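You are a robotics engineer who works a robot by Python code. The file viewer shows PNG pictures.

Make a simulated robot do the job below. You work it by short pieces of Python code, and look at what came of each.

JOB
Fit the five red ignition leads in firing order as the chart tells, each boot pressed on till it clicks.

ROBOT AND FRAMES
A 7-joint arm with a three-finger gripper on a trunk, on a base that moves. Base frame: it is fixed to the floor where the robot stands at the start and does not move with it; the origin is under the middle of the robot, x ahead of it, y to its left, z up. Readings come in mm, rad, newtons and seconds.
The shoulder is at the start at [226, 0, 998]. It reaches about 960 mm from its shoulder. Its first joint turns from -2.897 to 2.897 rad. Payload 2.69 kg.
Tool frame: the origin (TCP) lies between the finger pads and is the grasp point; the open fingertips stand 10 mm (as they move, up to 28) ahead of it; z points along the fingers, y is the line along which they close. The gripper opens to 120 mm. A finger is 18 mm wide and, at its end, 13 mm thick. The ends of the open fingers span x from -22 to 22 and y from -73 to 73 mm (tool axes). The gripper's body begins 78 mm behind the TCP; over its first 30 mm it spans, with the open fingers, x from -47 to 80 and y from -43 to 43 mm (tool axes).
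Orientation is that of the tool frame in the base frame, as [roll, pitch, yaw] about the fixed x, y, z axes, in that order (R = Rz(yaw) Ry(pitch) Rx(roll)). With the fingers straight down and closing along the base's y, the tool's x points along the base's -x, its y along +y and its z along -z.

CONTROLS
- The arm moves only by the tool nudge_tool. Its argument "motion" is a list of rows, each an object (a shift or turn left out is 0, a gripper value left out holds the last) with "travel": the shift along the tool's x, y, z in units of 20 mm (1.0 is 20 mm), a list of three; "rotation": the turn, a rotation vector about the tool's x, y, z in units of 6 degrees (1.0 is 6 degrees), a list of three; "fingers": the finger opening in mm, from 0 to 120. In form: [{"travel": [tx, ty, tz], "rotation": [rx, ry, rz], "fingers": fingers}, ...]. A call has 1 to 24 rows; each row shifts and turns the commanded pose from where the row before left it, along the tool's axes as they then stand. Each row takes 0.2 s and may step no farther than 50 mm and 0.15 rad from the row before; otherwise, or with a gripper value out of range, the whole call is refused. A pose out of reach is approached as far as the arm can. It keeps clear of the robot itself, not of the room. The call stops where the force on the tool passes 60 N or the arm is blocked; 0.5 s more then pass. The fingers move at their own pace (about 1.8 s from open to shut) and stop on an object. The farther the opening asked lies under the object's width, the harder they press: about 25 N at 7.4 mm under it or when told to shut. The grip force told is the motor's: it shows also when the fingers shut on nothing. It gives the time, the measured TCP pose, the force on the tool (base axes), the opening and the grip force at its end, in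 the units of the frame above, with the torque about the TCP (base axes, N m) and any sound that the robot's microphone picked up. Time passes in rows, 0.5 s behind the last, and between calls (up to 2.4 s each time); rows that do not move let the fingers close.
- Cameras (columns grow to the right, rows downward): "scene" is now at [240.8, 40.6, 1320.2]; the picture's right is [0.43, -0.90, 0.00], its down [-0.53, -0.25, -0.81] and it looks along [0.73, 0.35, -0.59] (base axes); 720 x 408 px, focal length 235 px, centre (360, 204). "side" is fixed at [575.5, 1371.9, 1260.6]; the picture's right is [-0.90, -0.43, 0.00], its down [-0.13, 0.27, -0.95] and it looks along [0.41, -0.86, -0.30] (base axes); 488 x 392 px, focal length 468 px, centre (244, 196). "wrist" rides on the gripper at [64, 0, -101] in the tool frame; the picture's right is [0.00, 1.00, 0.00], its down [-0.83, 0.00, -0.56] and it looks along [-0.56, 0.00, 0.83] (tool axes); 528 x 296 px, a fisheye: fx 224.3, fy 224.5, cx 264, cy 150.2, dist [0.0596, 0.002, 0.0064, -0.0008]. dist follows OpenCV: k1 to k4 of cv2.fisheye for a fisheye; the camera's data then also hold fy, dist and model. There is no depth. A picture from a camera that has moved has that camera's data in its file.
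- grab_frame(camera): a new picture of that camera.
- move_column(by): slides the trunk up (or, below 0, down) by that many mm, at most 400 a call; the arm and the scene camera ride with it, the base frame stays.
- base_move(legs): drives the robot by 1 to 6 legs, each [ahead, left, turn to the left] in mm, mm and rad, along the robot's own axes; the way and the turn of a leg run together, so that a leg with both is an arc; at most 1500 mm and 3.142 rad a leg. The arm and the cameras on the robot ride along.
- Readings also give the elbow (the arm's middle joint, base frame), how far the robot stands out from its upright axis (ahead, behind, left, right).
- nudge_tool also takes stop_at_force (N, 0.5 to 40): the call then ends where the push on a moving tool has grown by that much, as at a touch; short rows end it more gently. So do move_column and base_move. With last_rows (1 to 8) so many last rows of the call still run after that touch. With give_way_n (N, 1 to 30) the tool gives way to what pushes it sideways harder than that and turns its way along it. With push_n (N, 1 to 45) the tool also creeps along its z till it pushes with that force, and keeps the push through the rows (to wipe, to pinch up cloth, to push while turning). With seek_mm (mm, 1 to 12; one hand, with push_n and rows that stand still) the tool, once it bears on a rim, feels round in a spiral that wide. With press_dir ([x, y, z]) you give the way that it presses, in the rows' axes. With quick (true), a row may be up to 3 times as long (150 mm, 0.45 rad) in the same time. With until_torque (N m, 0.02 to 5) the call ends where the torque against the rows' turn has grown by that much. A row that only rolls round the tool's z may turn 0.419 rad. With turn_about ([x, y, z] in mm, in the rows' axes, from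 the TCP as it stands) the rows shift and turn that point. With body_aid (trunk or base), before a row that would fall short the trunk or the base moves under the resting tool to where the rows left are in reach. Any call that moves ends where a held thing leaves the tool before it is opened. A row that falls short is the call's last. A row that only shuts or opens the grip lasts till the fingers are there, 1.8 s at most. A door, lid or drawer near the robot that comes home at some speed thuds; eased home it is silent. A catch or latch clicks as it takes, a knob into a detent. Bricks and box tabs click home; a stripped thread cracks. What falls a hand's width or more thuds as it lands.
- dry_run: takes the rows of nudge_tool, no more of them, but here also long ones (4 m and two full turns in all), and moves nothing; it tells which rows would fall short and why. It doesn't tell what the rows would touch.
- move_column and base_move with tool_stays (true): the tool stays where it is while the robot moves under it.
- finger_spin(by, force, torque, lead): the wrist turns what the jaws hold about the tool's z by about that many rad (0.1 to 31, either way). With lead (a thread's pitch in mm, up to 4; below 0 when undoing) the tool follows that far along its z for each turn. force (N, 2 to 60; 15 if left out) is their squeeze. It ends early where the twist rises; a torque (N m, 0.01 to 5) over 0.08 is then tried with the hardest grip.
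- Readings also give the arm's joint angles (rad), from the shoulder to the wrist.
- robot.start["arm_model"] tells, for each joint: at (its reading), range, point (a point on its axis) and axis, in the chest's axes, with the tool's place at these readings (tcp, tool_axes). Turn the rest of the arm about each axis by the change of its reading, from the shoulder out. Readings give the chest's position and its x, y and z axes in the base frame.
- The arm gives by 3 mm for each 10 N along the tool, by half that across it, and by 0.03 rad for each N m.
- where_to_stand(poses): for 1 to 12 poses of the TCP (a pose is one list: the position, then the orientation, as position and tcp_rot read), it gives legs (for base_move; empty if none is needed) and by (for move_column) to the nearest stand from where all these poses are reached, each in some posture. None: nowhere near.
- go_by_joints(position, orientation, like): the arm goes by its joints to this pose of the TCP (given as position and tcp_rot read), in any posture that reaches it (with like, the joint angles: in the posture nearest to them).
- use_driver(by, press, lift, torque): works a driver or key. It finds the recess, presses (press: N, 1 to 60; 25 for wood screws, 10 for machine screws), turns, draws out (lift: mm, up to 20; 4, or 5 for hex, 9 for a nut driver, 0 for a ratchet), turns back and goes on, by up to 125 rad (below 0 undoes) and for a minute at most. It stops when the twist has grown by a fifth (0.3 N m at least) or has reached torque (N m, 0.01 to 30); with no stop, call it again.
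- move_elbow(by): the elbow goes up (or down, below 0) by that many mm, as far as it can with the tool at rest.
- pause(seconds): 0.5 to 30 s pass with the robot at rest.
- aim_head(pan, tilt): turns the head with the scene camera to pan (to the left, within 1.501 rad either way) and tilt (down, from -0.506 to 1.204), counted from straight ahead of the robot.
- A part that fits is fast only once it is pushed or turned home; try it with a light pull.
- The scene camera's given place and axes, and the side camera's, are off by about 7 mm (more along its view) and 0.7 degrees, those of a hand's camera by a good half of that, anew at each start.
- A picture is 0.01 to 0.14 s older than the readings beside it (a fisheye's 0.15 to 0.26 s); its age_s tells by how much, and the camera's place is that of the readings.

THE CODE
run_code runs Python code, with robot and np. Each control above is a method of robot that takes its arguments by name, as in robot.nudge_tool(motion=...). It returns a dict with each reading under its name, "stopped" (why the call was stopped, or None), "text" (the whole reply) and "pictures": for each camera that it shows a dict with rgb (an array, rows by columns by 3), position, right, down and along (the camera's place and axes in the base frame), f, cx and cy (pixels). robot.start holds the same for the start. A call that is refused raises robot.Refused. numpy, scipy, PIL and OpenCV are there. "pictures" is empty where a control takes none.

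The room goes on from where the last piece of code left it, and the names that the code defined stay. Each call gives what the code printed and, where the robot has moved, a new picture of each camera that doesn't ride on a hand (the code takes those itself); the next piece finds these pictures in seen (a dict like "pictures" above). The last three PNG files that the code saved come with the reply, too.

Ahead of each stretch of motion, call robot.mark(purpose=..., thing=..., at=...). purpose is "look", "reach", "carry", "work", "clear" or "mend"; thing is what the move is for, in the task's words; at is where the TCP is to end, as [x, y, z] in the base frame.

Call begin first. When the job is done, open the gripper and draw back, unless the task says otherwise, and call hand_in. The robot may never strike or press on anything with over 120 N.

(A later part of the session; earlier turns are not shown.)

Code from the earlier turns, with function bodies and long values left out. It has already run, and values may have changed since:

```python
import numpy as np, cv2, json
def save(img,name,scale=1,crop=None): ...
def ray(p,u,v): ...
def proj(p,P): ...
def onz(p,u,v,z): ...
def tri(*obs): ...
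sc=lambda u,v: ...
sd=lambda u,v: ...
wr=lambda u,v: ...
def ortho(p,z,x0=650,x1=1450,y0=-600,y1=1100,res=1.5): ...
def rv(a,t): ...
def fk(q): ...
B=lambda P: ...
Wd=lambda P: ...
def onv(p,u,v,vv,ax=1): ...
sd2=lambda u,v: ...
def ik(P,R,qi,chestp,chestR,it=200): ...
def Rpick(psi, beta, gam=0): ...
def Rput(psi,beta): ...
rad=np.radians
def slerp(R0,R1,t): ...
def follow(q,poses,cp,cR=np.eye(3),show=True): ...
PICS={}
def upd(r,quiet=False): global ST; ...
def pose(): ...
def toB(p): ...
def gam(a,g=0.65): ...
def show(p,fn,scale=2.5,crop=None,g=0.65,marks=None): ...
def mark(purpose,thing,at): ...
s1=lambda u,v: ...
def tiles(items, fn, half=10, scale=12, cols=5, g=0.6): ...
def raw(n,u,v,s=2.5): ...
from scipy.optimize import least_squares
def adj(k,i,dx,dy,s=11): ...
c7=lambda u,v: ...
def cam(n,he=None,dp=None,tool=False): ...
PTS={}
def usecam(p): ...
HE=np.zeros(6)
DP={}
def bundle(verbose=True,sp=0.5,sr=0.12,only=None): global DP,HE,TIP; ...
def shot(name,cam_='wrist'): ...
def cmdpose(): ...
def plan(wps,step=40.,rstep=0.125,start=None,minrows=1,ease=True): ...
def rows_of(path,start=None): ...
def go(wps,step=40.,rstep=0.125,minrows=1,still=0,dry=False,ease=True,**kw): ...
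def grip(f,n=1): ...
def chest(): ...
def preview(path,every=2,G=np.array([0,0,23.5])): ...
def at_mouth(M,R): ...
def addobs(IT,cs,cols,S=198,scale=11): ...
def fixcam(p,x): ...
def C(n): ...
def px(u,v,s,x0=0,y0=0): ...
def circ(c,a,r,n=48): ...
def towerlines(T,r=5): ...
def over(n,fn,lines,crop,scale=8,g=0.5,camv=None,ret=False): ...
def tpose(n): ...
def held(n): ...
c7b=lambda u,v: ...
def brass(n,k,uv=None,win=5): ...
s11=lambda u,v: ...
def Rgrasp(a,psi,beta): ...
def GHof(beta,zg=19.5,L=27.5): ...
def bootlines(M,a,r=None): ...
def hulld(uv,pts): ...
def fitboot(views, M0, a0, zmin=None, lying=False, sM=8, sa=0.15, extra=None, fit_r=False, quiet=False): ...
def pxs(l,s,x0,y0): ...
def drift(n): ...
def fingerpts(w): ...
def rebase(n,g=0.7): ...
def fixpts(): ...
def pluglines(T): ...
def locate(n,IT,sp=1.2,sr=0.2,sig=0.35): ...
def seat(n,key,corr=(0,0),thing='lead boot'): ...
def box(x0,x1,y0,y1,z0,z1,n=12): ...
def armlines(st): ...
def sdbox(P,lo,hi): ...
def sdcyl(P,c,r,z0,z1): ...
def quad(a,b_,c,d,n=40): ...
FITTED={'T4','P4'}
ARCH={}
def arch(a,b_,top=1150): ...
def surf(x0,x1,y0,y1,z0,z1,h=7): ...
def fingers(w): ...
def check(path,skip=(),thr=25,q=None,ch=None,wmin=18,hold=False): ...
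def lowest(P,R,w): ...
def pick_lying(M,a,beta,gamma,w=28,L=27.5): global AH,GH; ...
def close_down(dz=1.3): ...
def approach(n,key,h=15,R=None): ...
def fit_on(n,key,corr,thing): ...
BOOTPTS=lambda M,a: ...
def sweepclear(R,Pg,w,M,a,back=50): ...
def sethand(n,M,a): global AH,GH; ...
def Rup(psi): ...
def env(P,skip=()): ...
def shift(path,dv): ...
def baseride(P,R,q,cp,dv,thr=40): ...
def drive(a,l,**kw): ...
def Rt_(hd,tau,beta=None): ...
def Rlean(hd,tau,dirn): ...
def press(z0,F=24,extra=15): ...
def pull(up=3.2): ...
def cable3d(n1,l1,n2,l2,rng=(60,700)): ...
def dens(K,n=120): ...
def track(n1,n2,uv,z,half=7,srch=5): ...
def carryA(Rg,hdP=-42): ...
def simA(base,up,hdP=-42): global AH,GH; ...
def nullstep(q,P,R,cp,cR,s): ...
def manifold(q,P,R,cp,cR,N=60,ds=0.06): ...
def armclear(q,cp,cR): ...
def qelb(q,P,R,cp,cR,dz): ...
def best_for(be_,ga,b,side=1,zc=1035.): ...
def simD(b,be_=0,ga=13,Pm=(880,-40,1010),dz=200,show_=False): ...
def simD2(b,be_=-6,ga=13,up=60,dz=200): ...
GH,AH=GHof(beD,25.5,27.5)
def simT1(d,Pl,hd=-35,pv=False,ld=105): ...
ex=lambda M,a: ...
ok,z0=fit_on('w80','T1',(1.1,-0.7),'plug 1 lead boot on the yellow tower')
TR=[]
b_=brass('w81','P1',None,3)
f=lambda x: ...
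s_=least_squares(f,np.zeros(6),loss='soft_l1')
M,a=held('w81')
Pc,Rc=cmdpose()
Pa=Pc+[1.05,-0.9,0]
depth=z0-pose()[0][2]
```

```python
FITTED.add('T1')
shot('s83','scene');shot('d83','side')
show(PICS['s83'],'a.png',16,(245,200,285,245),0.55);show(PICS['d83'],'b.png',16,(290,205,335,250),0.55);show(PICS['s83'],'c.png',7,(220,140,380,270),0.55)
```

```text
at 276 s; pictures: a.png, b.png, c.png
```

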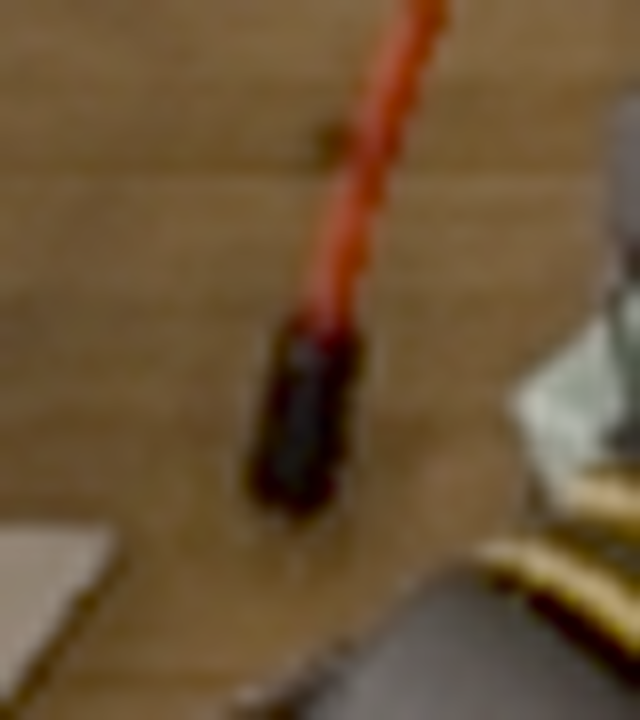

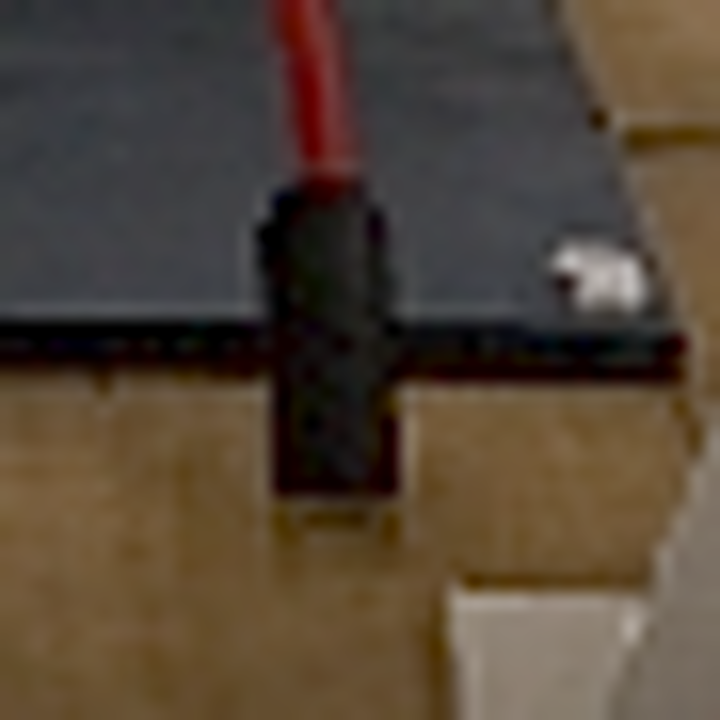

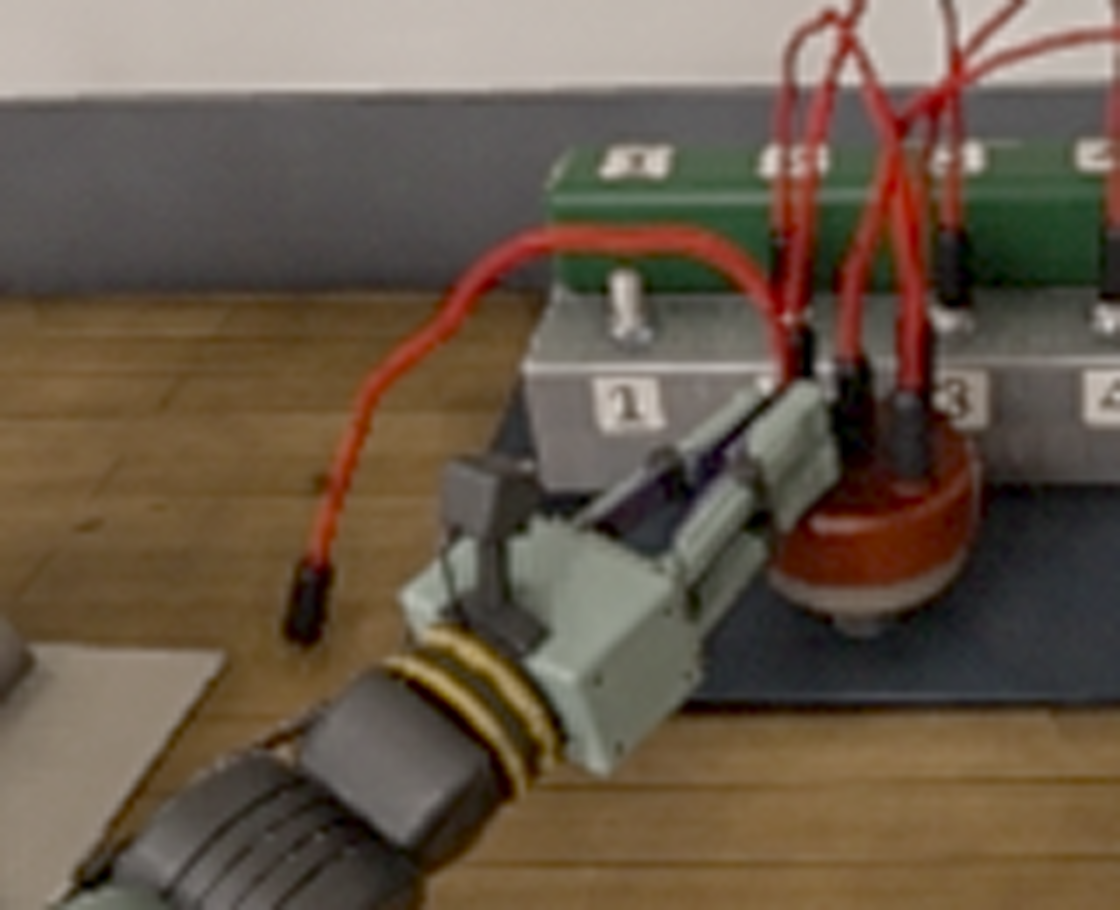

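```python
os_=pxs([(282,335),(264,410),(248,480),(262,510),(298,522),(335,500),(347,430),(362,345)],16,245,200)
od=pxs([(262,235),(272,400),(276,490),(335,502),(398,490),(400,410),(385,235)],16,290,205)
Mf,af=fitboot([(C('s83'),os_,px(325,342,16,245,200)),(C('d83'),od,px(328,192,16,290,205))],np.array([945,100,864.]),[0,0.4,-0.9],zmin=860,sM=15,sa=0.3)
cs=pxs([(787,375),(775,310),(740,262),(690,238),(620,237),(550,238),(490,270),(440,330),(380,380),(345,470),(316,565)],7,220,140)
Top=Mf-44*af;n_=np.cross(Top-PTS['T1'],[0,0,1.]);n_/=np.linalg.norm(n_);K=[]
for u,v in cs:
    o,d_=ray(C('s83'),u,v);K.append(o+d_*((PTS['T1']-o)@n_)/(d_@n_))
print(np.round(K));ARCH['1']=dens(K)
P0,R0=cmdpose();cp,cR=chest()
def simF(psi,bd,hdP=-8,pv=False):
    global GH,AH
    G_,A_=GH,AH
    beta=rad(bd);Rg=Rgrasp(af,rad(psi),beta);GH,AH=GHof(beta,20,27.5);Pg=Mf-Rg@GH;Pp=Pg-Rg[:,2]*55
    R1=Rput(rad(-31),rad(2));
    wps=[(P0-R0[:,2]*28+[0,0,8],R1,27),((858,-55,1000),slerp(R1,Rg,0.35),32),((868,15,968),slerp(R1,Rg,0.75),37),(Pp,Rg,40)]
    print('---',psi,bd,'Pg',Pg.round(1),'Pp',Pp.round(),'z',Rg[:,2].round(2),'low',round(lowest(Pg,Rg,40)),round(lowest(Pg,Rg,18)))
    path=go(wps+[(Pg,Rg,32)],dry=True);q=check(path,thr=35,skip=('T1',))
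    if pv:preview(path,2,np.zeros(3))
    Re=Rup(rad(hdP));w2=[(at_mouth((965,70,930),slerp(Rg,Re,0.35)),slerp(Rg,Re,0.35),18),(at_mouth((1020,0,1003),slerp(Rg,Re,0.8)),slerp(Rg,Re,0.8)),(at_mouth(PTS['P1']+[0,0,34],Re),Re),(at_mouth(PTS['P1']+[0,0,-20],Re),Re)]
    check(plan(w2,start=(Pg,Rg)),q=q,thr=35,hold=True,skip=('P1','arch1'))
    GH,AH=G_,A_;return wps,Rg,Pg
simF(15,32,pv=True);simF(25,35);simF(5,35);
```

```text
M [945.4  95.4 862.7] a [-0.05  0.38 -0.93] r 8.69 sd [0.58 0.9  0.57 0.02 0.04 0.05] cost 2.7
[[ 922. -143. 1017.]
 [ 922. -141. 1046.]
 [ 924. -129. 1066.]
 [ 926. -110. 1075.]
 [ 929.  -83. 1074.]
 [ 932.  -55. 1072.]
 [ 935.  -29. 1057.]
 [ 938.   -3. 1028.]
 [ 942.   28. 1003.]
 [ 945.   54.  955.]
 [ 948.   81.  901.]]
--- 15 32 Pg [931.   77.1 897.2] Pp [887.  55. 922.] z [ 0.79  0.4  -0.45] low 854 858
15 every row is in reach
rows 15 ik err 0.000 qmin [-1.78  1.47  1.43  1.96  2.01 -0.29 -0.81] qmax [-1.47  1.74  1.74  2.25  2.67  1.12 -0.42] end elbow [409. 119. 995.] wrist [ 744.  -18. 1004.]
fing-table -4@14; fing-plate 2@14; fing-arch1 7@0; fing-cap 14@0; fing-T2 23@0; fing-TC 25@0; cam-arch1 30@14; fing-arch2 31@0; body-table 34@14; fing-T3 34@0; fing-archC 34@0
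0 boot [ 897. -128.  995.] a [ 0.53 -0.34 -0.78] z [ 0.83 -0.54  0.12] wrist [701.  -0. 967.] elb [ 367.  127. 1021.] [-1.59  1.55  1.74  2.04  2.09 -0.29 -0.42] e0.00
2 boot [ 874. -109.  999.] a [ 0.41 -0.23 -0.88] z [ 0.87 -0.49 -0.07] wrist [ 670.    8. 1015.] elb [ 336.  124. 1089.] [-1.68  1.74  1.72  2.13  2.03 -0.16 -0.51] e0.00
4 boot [ 860.  -71. 1000.] a [ 0.36 -0.06 -0.93] z [ 0.93 -0.3  -0.19] wrist [ 640.    0. 1045.] elb [ 301.  126. 1024.] [-1.77  1.54  1.52  2.23  2.08  0.29 -0.46] e0.00
6 boot [859. -31. 995.] a [ 0.27  0.1  -0.96] z [ 0.95 -0.09 -0.29] wrist [ 635.  -10. 1064.] elb [ 306.  126. 1005.] [-1.76  1.48  1.43  2.25  2.26  0.61 -0.59] e0.00
8 boot [866.   8. 973.] a [ 0.14  0.24 -0.96] z [ 0.92  0.13 -0.38] wrist [ 651.  -22. 1063.] elb [ 326.  127. 1008.] [-1.71  1.49  1.44  2.24  2.42  0.85 -0.7 ] e0.00
10 boot [877.  39. 942.] a [-0.    0.35 -0.94] z [ 0.83  0.34 -0.44] wrist [ 681.  -41. 1046.] elb [ 363.  127. 1013.] [-1.6   1.51  1.5   2.19  2.57  1.09 -0.8 ] e0.00
12 boot [913.  70. 905.] a [-0.05  0.37 -0.93] z [ 0.79  0.4  -0.45] wrist [ 726.  -25. 1012.] elb [396. 122. 999.] [-1.51  1.48  1.57  2.03  2.66  1.08 -0.8 ] e0.00
14 boot [931.  77. 897.] a [-0.05  0.37 -0.93] z [ 0.79  0.4  -0.45] wrist [ 744.  -18. 1004.] elb [409. 119. 995.] [-1.47  1.47  1.58  1.96  2.67  1.05 -0.79] e0.00
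rows 11 ik err 0.000 qmin [-1.48  1.48  1.32  1.46  1.75  0.79 -0.77] qmax [-1.12  1.67  1.55  1.95  2.61  1.03 -0.28] end elbow [ 521.   79. 1051.] wrist [ 863.  -15. 1123.]
fing-table 10@0; boot-table 12@0; fing-cover 16@9; boot-block 16@10; fing-plate 17@0; fing-block 22@10; boot-cover 24@8
--- 25 35 Pg [932.5  74.6 897.1] Pp [893.  45. 922.] z [ 0.72  0.53 -0.45] low 855 859
16 every row is in reach
rows 16 ik err 0.000 qmin [-1.76  1.4   1.39  1.95  2.01 -0.29 -0.94] qmax [-1.39  1.74  1.74  2.29  2.75  1.36 -0.42] end elbow [439. 111. 985.] wrist [ 763.  -50. 1002.]
fing-table -4@15; fing-plate 2@13; fing-arch1 7@0; fing-cap 14@0; cam-arch1 20@15; fing-T2 23@0; fing-TC 25@0; body-plate 31@15; fing-arch2 32@0; body-table 32@15; fing-T3 34@0; fing-archC 34@0
rows 11 ik err 0.000 qmin [-1.41  1.45  1.23  1.41  1.78  0.92 -0.89] qmax [-1.08  1.62  1.53  1.95  2.7   1.23 -0.24] end elbow [ 533.   71. 1035.] wrist [ 870.  -16. 1134.]
fing-table 10@0; boot-table 12@0; fing-cover 15@9; fing-plate 16@0; boot-block 16@10; fing-block 22@10; boot-cover 24@8
--- 5 35 Pg [931.2  79.3 899.1] Pp [888.  63. 929.] z [ 0.79  0.29 -0.55] low 855 859
15 every row is in reach
rows 15 ik err 0.000 qmin [-1.79  1.55  1.5   1.9   2.01 -0.29 -0.73] qmax [-1.49  1.76  1.74  2.21  2.39  0.88 -0.42] end elbow [ 404.  120. 1070.] wrist [ 746.   11. 1027.]
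fing-table -4@14; fing-plate 7@14; fing-arch1 8@0; fing-cap 14@0; fing-T2 22@0; cam-arch1 24@14; fing-TC 25@0; fing-arch2 31@0; fing-T3 34@0; fing-archC 34@0
rows 11 ik err 0.000 qmin [-1.49  1.7   1.45  1.41  1.57  0.71 -0.68] qmax [-1.12  1.84  1.65  1.89  2.33  0.82 -0.26] end elbow [ 520.   72. 1101.] wrist [ 870.  -16. 1134.]
fing-table 10@0; boot-table 12@0; fing-cover 15@9; boot-block 16@10; fing-plate 22@0; fing-block 22@10; boot-cover 24@8
at 276 s; pictures: scene, side
```

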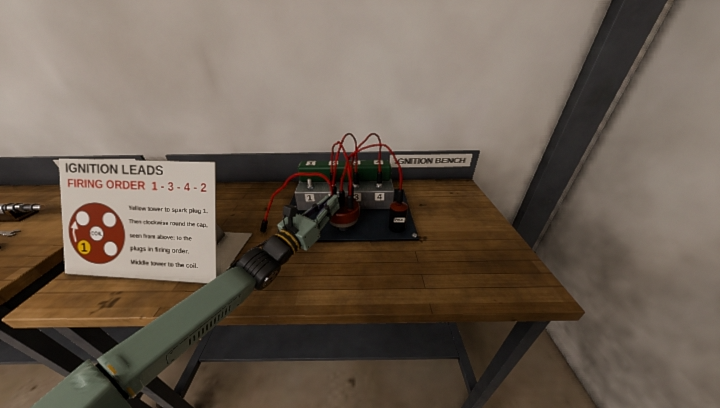

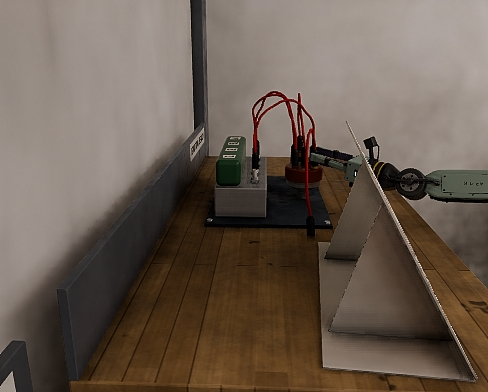

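```python
def grasp_less(M,a,psi,bd,less,zg,L,left=0):
    ax=np.cross(a,[0,0,-1.]);ae=rv(ax/np.linalg.norm(ax),rad(less))@a
    Rg=Rgrasp(ae,rad(psi),rad(bd));return M-L*a-Rg@np.array([0,left,zg]),Rg
for psi,bd,less,zg,L in((5,36,6,20.5,29),(5,36,8,20.5,29),(5,40,7,20.5,29),(0,36,7,21,29.5),(10,36,7,21,29.5)):
    Pg,Rg=grasp_less(Mf,af,psi,bd,less,zg,L,0.5)
    print(psi,bd,less,zg,L,'Pg',Pg.round(1),'z',Rg[:,2].round(2),'low',lowest(Pg,Rg,30).round(1),lowest(Pg,Rg,18).round(1),'sweep',sweepclear(Rg,Pg,30,Mf,af))
    check([(Pg-Rg[:,2]*t,Rg,30+t/5) for t in(50,25,0)],thr=40,q=np.array([-1.49,1.6,1.5,1.9,2.39,0.88,-0.73]))
```

```text
5 36 6 20.5 29 Pg [930.9  80.2 901.5] z [ 0.78  0.24 -0.58] low 860.6 862.3 sweep [5.5 5. ]
rows 3 ik err 0.000 qmin [-1.6   1.61  1.54  1.88  2.23  0.85 -0.63] qmax [-1.5   1.65  1.59  2.01  2.28  0.9  -0.61] end elbow [ 399.  123. 1046.] wrist [ 747.   25. 1037.]
fing-table 1@2; fing-arch1 8@2; fing-plate 11@1; cam-arch1 26@2
5 36 8 20.5 29 Pg [930.8  80.6 901.6] z [ 0.79  0.22 -0.58] low 861.4 862.8 sweep [5.1 4.8]
rows 3 ik err 0.000 qmin [-1.61  1.6   1.53  1.87  2.2   0.84 -0.63] qmax [-1.51  1.65  1.58  2.    2.25  0.88 -0.61] end elbow [ 397.  123. 1044.] wrist [ 746.   30. 1038.]
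fing-table 1@2; fing-arch1 6@2; fing-plate 11@1; cam-arch1 28@2; body-chart 38@2
5 40 7 20.5 29 Pg [931.8  80.2 902.6] z [ 0.74  0.24 -0.63] low 861.5 863.1 sweep [5.2 4.8]
rows 3 ik err 0.000 qmin [-1.57  1.65  1.52  1.84  2.12  0.89 -0.6 ] qmax [-1.48  1.7   1.58  1.97  2.17  0.94 -0.58] end elbow [ 409.  120. 1060.] wrist [ 758.   25. 1051.]
fing-table 2@2; fing-arch1 7@2; fing-plate 12@1; cam-arch1 19@2
0 36 7 21 29.5 Pg [930.5  81.5 902.6] z [ 0.79  0.16 -0.6 ] low 862.0 863.5 sweep [5.4 4.9]
rows 3 ik err 0.000 qmin [-1.63  1.64  1.54  1.84  2.08  0.76 -0.48] qmax [-1.52  1.68  1.6   1.97  2.13  0.8  -0.47] end elbow [ 393.  123. 1056.] wrist [ 745.   44. 1043.]
fing-table 2@2; fing-arch1 7@2; fing-plate 13@1; body-chart 29@0; cam-arch1 30@2
10 36 7 21 29.5 Pg [930.6  78.8 901.9] z [ 0.78  0.29 -0.56] low 861.6 863.2 sweep [5.2 4.8]
rows 3 ik err 0.000 qmin [-1.58  1.58  1.52  1.9   2.32  0.93 -0.76] qmax [-1.49  1.62  1.57  2.04  2.37  0.99 -0.73] end elbow [ 404.  122. 1035.] wrist [ 748.   10. 1034.]
fing-table 2@2; fing-arch1 7@2; fing-plate 9@1; cam-arch1 25@2
at 276 s; pictures: none, as the robot has not moved
```

```python
GP=(6,36,8,21,29.5,0.5)
Pg,Rg=grasp_less(Mf,af,*GP);Pp=Pg-Rg[:,2]*48
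P0,R0=cmdpose();R1=Rput(rad(-31),rad(1))
wps=[(P0-R0[:,2]*28+[0,0,7],R1,27),((858,-55,1000),slerp(R1,Rg,0.35),31),((868,18,972),slerp(R1,Rg,0.75),35),(Pp,Rg,36)]
path=go(wps,dry=True);check(path,thr=35,skip=('T1',))
mark('clear','plug 1 lead boot on the yellow tower',wps[0][0])
grip(23)
mark('reach','lead of plug 1, free boot',Pg)
r=go(wps,step=30,rstep=0.11)
shot('w84');shot('s84','scene');shot('d84','side');print(drift('w84'))
over('w84','a.png',bootlines(Mf,af),(164,40,364,200),6);over('d84','b.png',bootlines(Mf,af),(280,170,370,260),10)
```

```text
12 every row is in reach
rows 12 ik err 0.000 qmin [-1.79  1.55  1.5   2.01  1.99 -0.28 -0.74] qmax [-1.6   1.75  1.74  2.2   2.21  0.81 -0.42] end elbow [ 364.  122. 1097.] wrist [ 708.   15. 1066.]
fing-arch1 8@0; fing-cap 14@0; fing-plate 20@11; fing-T2 23@0; fing-TC 26@0; fing-table 29@11; fing-arch2 32@0
P [ 902.8 -129.3  990.6] z [ 0.83 -0.54  0.13] x [-0.11  0.07  0.99] F [ 0.9  0.7 -0.8] T [ 0.01 -0.01 -0.02] w 23.3 g 0.0 stop None
  q [-1.578, 1.518, 1.738, 2.026, 2.091, -0.283, -0.394] elbow [ 372.  126. 1013.] chest [ 238. -233. 1034.]
  >> mean force: [-0.47, 0.21, -0.49]
  >> joints allow a turn about the tool's z of: [4.014, -2.793]
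P [890.7  70.1 928.2] z [ 0.77  0.24 -0.59] x [ 0.62 -0.14  0.77] F [-0.   0.2 -0.1] T [-0.01  0.    0.  ] w 36.0 g 0.1 stop None
  q [-1.599, 1.78, 1.613, 2.005, 2.199, 0.81, -0.754] elbow [ 365.  120. 1104.] chest [ 238. -234. 1032.]
  >> joints allow a turn about the tool's z of: [0.524, -3.316]
  rows 14 off [-2.1  1.1 -1.7] [0.53 0.92 0.44]
(array([-2.6,  1.6, -0.8]), array([0.32, 0.92, 0.64]))
at 280 s; pictures: scene, side, a.png, b.png
```

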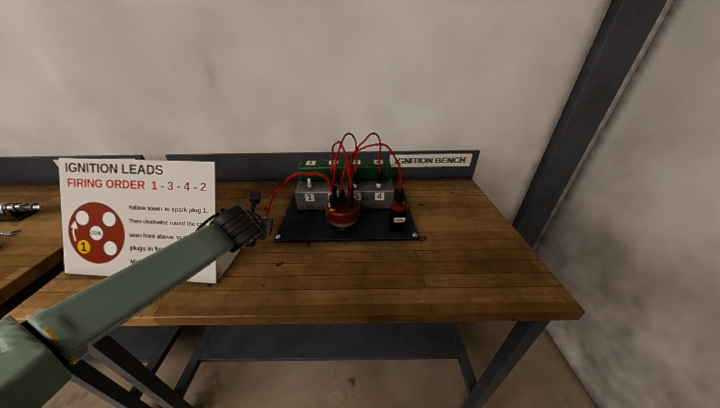

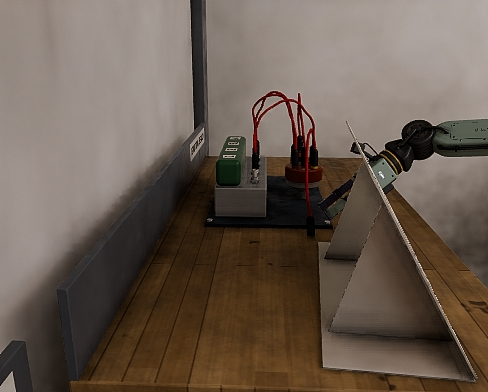

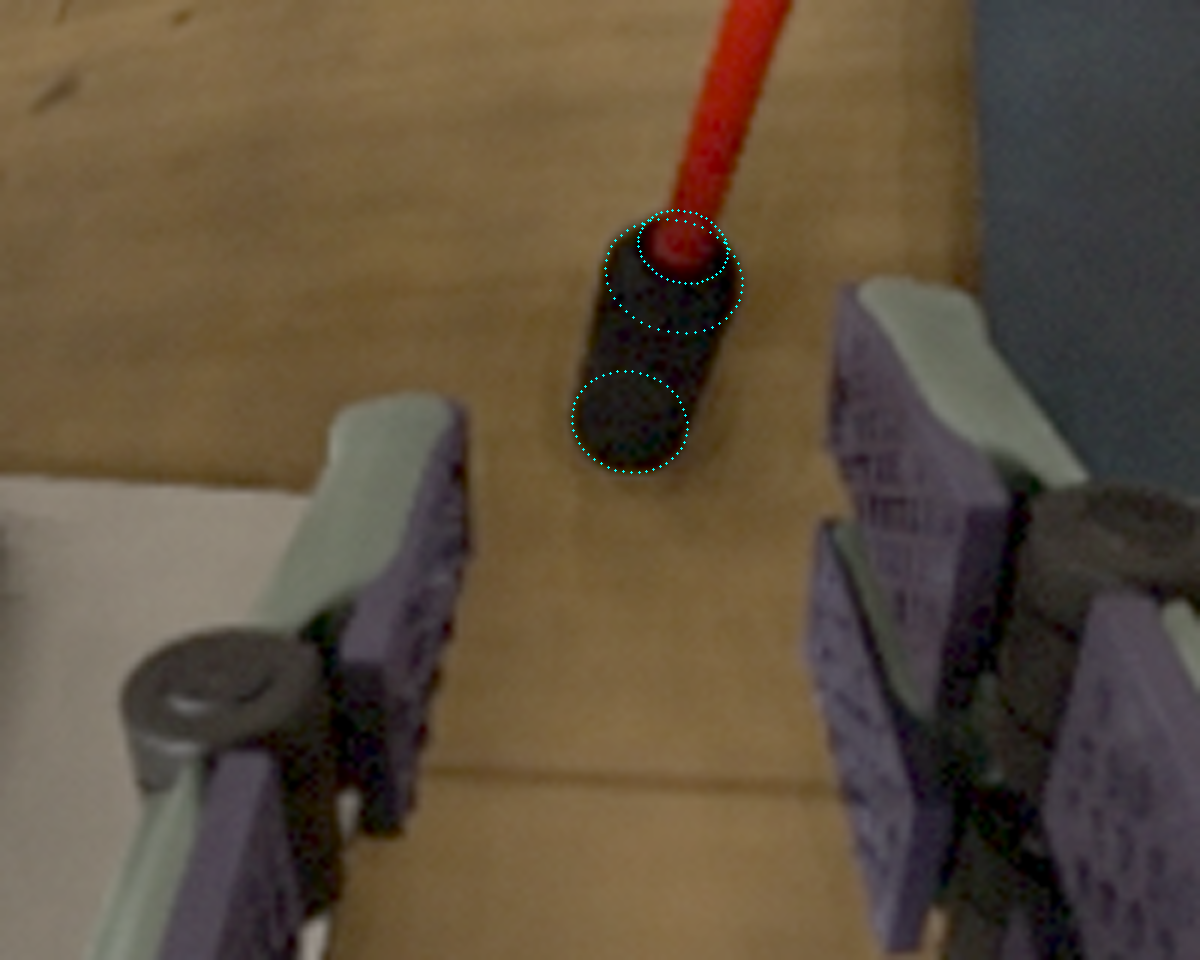

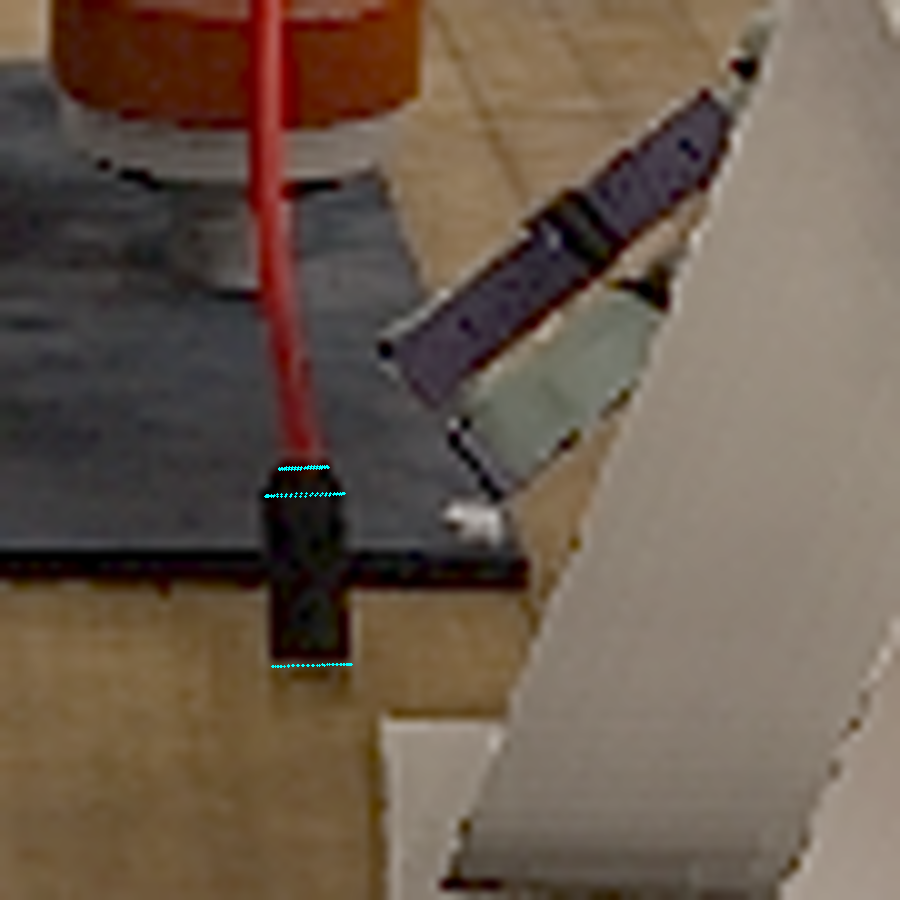

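```python
o84=pxs([(604,265),(590,330),(573,410),(585,452),(630,473),(675,457),(700,400),(722,340),(741,285),(735,250),(625,232)],6,164,40)
M1,a1=fitboot([(C('w84'),o84,px(680,271,6,164,40)),(C('d83'),od,px(328,192,16,290,205))],Mf,af,zmin=860,sM=2,sa=0.04)
rebase('w84',0.9)
Pg,Rg=grasp_less(M1,a1,*GP);F=fingers(32)
print(Pg,sweepclear(Rg,Pg,31,M1,a1),lowest(Pg,Rg,31),'bolt',min(np.linalg.norm(F@Rg.T+Pg-Rg[:,2]*t-[904,32,873],axis=1).min() for t in range(0,50,4))-8)
r=go([(Pg-Rg[:,2]*18,Rg,32),(Pg,Rg,31)],step=10,stop_at_force=3)
if not r['stopped']:
    r=grip(0)
shot('w85');shot('d85','side');show(PICS['w85'],'a.png',7,(194,70,354,230),0.5);show(PICS['d85'],'b.png',14,(285,190,345,250),0.5)
```

```text
M [945.3  95.4 862.8] a [-0.06  0.38 -0.93] r 8.70 sd [0.32 0.27 0.45 0.01 0.01 0.05] cost 3.5
[930.46  79.99 902.32] [5.6 5.1] 861.9817852682564 bolt 9.731568212251993
P [931.1  79.4 901.6] z [ 0.78  0.23 -0.58] x [ 0.62 -0.13  0.78] F [ 0.8 -0.6  0.4] T [-0.01  0.    0.03] w 31.2 g 0.2 stop None
  q [-1.497, 1.716, 1.669, 1.871, 2.246, 0.766, -0.735] elbow [ 404.  120. 1084.] chest [ 238. -233. 1035.]
  >> joints allow a turn about the tool's z of: [0.873, -3.316]
  rows 8 off [ 0.6 -0.6 -0.7] [-0.12  0.21  0.05]
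P [931.   79.5 901.8] z [ 0.78  0.23 -0.58] x [ 0.62 -0.13  0.78] F [0.5 0.4 0.2] T [ 0.03 -0.01  0.01] w 17.8 g 24.7 stop None
  q [-1.497, 1.717, 1.669, 1.871, 2.248, 0.766, -0.735] elbow [ 404.  120. 1084.] chest [ 238. -233. 1035.]
  >> mean force: [-0.21, 0.09, 0.33]
  >> joints allow a turn about the tool's z of: [0.873, -3.316]
at 284 s; pictures: scene, side, a.png, b.png
```

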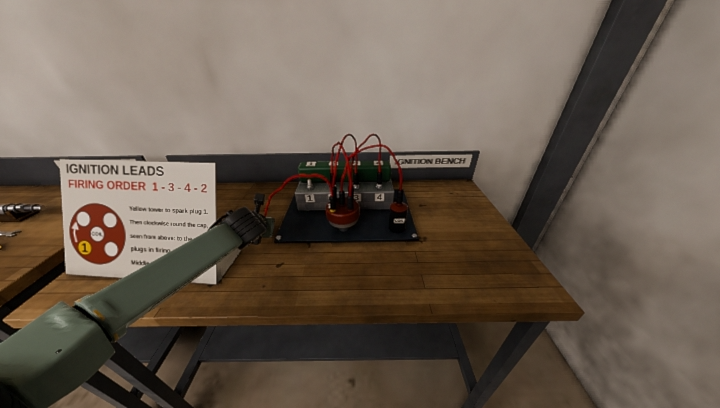

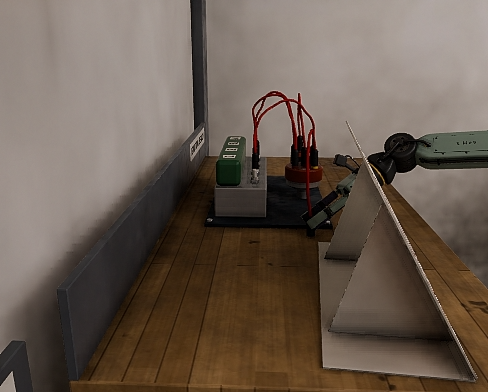

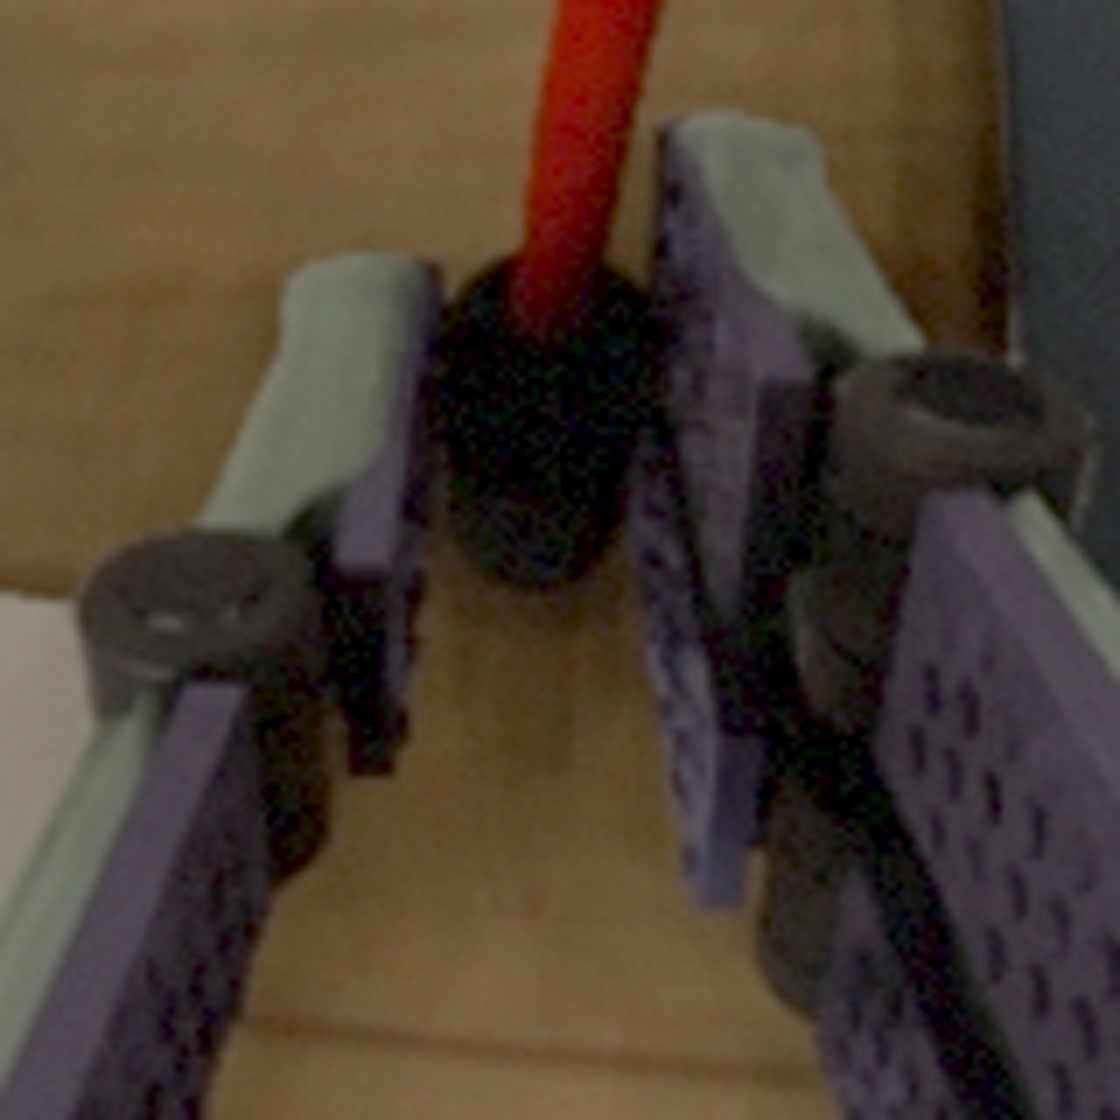

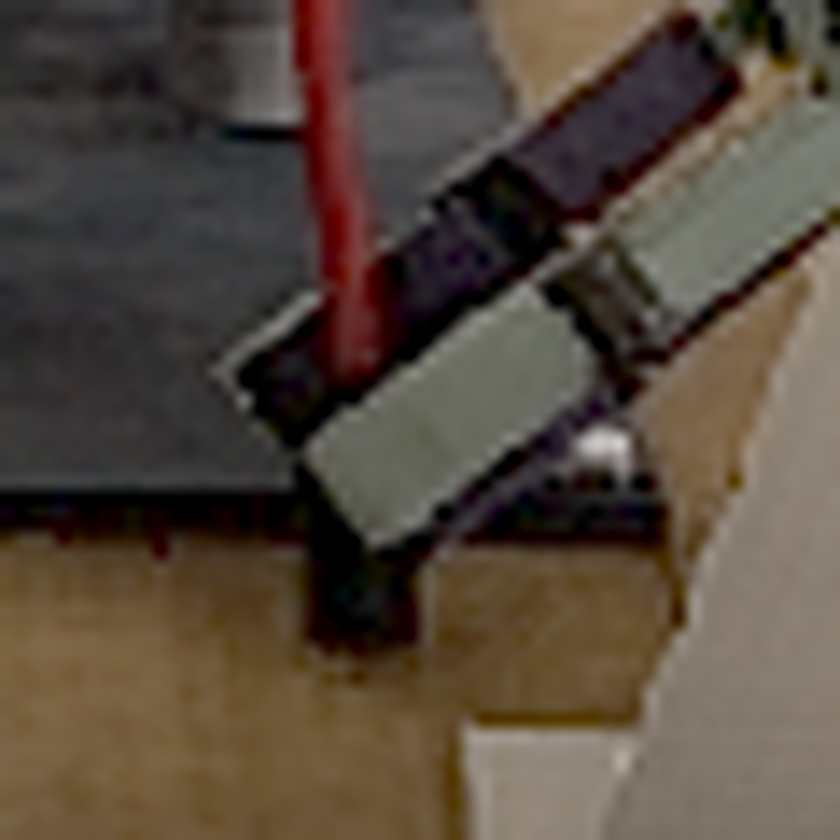

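```python
o85=pxs([(447,500),(455,540),(485,578),(533,593),(585,573),(617,520),(632,460),(445,315),(470,283),(505,258),(615,268),(648,298)],7,194,70)
od5=pxs([(308,600),(308,640),(360,655),(420,643),(420,590)],14,285,190)
Pw,Rw=tpose('w85');G1=Rw.T@(M1-Pw);A1=Rw.T@a1;print(G1,A1)
A1[1]=-0.01;A1/=np.linalg.norm(A1);G1[1]=-0.5
M2,a2=fitboot([(C('w85'),o85,px(546,340,7,194,70))],Pw+Rw@G1,Rw@A1,zmin=860,sM=1.2,sa=0.025)
M2b,a2b=fitboot([(C('w85'),o85,px(546,340,7,194,70)),(C('d85'),od5,px(356,380,14,285,190))],Pw+Rw@G1,Rw@A1,zmin=860,sM=1.2,sa=0.025)
sethand('w85',M2,a2);rebase('w85',0.7)
ARCH.pop('arch1',None);ARCH.pop('1',None)
P0,R0=cmdpose();hdP=-5;Re=Rup(rad(hdP))
w2=[(at_mouth((962,72,925),slerp(R0,Re,0.35)),slerp(R0,Re,0.35)),(at_mouth((1020,3,1005),slerp(R0,Re,0.8)),slerp(R0,Re,0.8)),(at_mouth(PTS['P1']+[0,0,40],Re),Re)]
path=go(w2+[(at_mouth(PTS['P1']+[0,0,-20],Re),Re)],dry=True);check(path,thr=45,hold=True,skip=('P1',))
over('w85','a.png',bootlines(M2,a2),(224,90,324,190),9,0.45)
```

```text
[-25.24  -3.53  39.12] [-0.8  -0.14  0.58]
M [946.3  92.7 862.4] a [-0.05  0.26 -0.96] r 8.70 sd [0.28 0.22 0.56 0.01 0.01 0.05] cost 3.4
M [946.2  92.7 862.4] a [-0.05  0.26 -0.96] r 8.70 sd [0.24 0.21 0.45 0.01 0.01 0.05] cost 5.4
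GH [-24.57  -0.7   39.53] AH [-0.81 -0.02  0.58] beta 35.8 axis at x=-6: [-6.  -0.2 26.1]
11 every row is in reach
rows 11 ik err 0.000 qmin [-1.5   1.74  1.47  1.43  1.59  0.71 -0.71] qmax [-1.12  1.88  1.65  1.86  2.19  0.79 -0.39] end elbow [ 521.   67. 1119.] wrist [ 869.  -27. 1141.]
boot-table 11@0; fing-cover 16@9; fing-table 16@0; boot-block 16@10; fing-plate 21@0; boot-cover 24@8; fing-block 26@10; boot-plate 35@0; body-chart 37@1
at 284 s; pictures: scene, side, a.png
```

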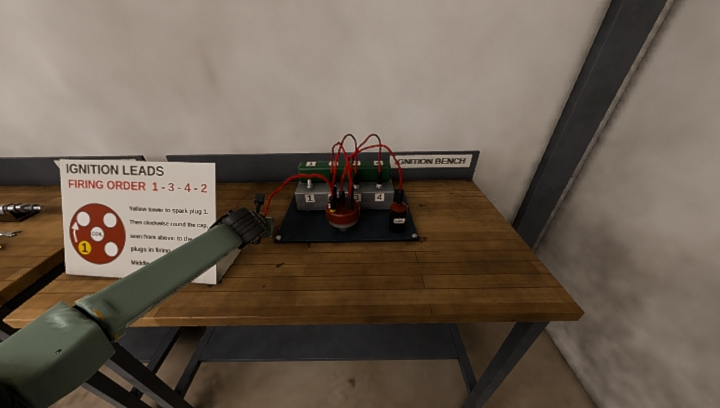

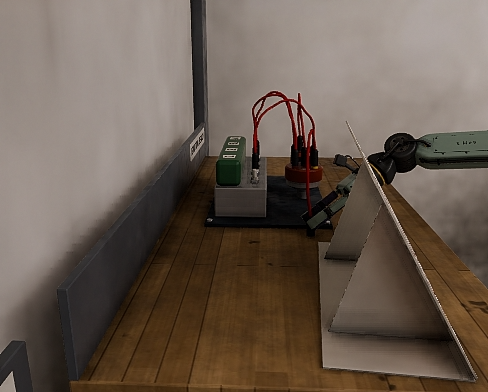

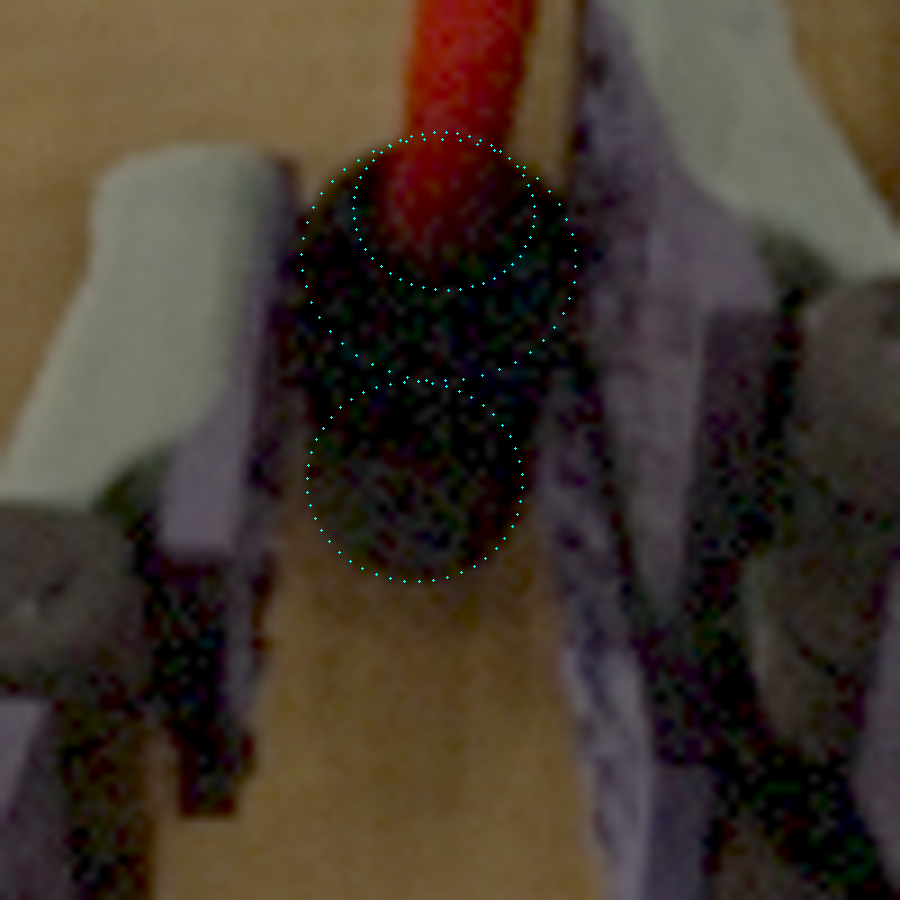

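```python
hdP=-11;Re=Rup(rad(hdP))
w2=[(at_mouth((962,68,925),slerp(R0,Re,0.3)),slerp(R0,Re,0.3)),(at_mouth((1020,-2,1007),slerp(R0,Re,0.75)),slerp(R0,Re,0.75)),(at_mouth(PTS['P1']+[2,0,42],Re),Re)]
check(plan(w2),thr=45,hold=True)
mark('carry','lead boot to plug 1',at_mouth(PTS['P1']+[0,0,18],Re))
r=go(w2,step=30)
shot('w86');shot('s86','scene');shot('d86','side');print(drift('w86'))
show(PICS['w86'],'a.png',2.5,None,0.6)
over('w86','b.png',bootlines(*held('w86'))+pluglines(PTS['P1']),(214,90,324,220),8)
over('d86','c.png',bootlines(*held('w86'))+pluglines(PTS['P1']),(230,125,285,190),15)
```

```text
rows 10 ik err 0.000 qmin [-1.5   1.74  1.44  1.35  1.45  0.7  -0.71] qmax [-1.11  1.87  1.65  1.86  2.19  0.81 -0.15] end elbow [ 526.   60. 1131.] wrist [ 874.   -5. 1203.]
boot-table 10@0; fing-table 15@0; fing-plate 20@0; boot-cover 26@9; boot-plate 34@0; body-chart 39@1; fing-cover 39@9; boot-P1 41@8
P [1061.4  -40.7 1065.7] z [ 0.8  -0.16 -0.58] x [ 0.58 -0.09  0.81] F [-0.1  0.   0. ] T [-0.02 -0.01  0.01] w 17.8 g 25.2 stop None
  q [-1.108, 1.819, 1.426, 1.353, 1.464, 0.819, -0.148] elbow [ 527.   59. 1129.] chest [ 238. -234. 1033.]
  >> joints allow a turn about the tool's z of: [3.142, -2.967]
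  rows 12 off [-0.4  0.8  0.3] [ 0.2  -0.08 -0.21]
(array([-1.2, -0.2,  0.8]), array([-0.02, -0.03,  0.1 ]))
at 287 s; pictures: scene, side, a.png, b.png, c.png
```

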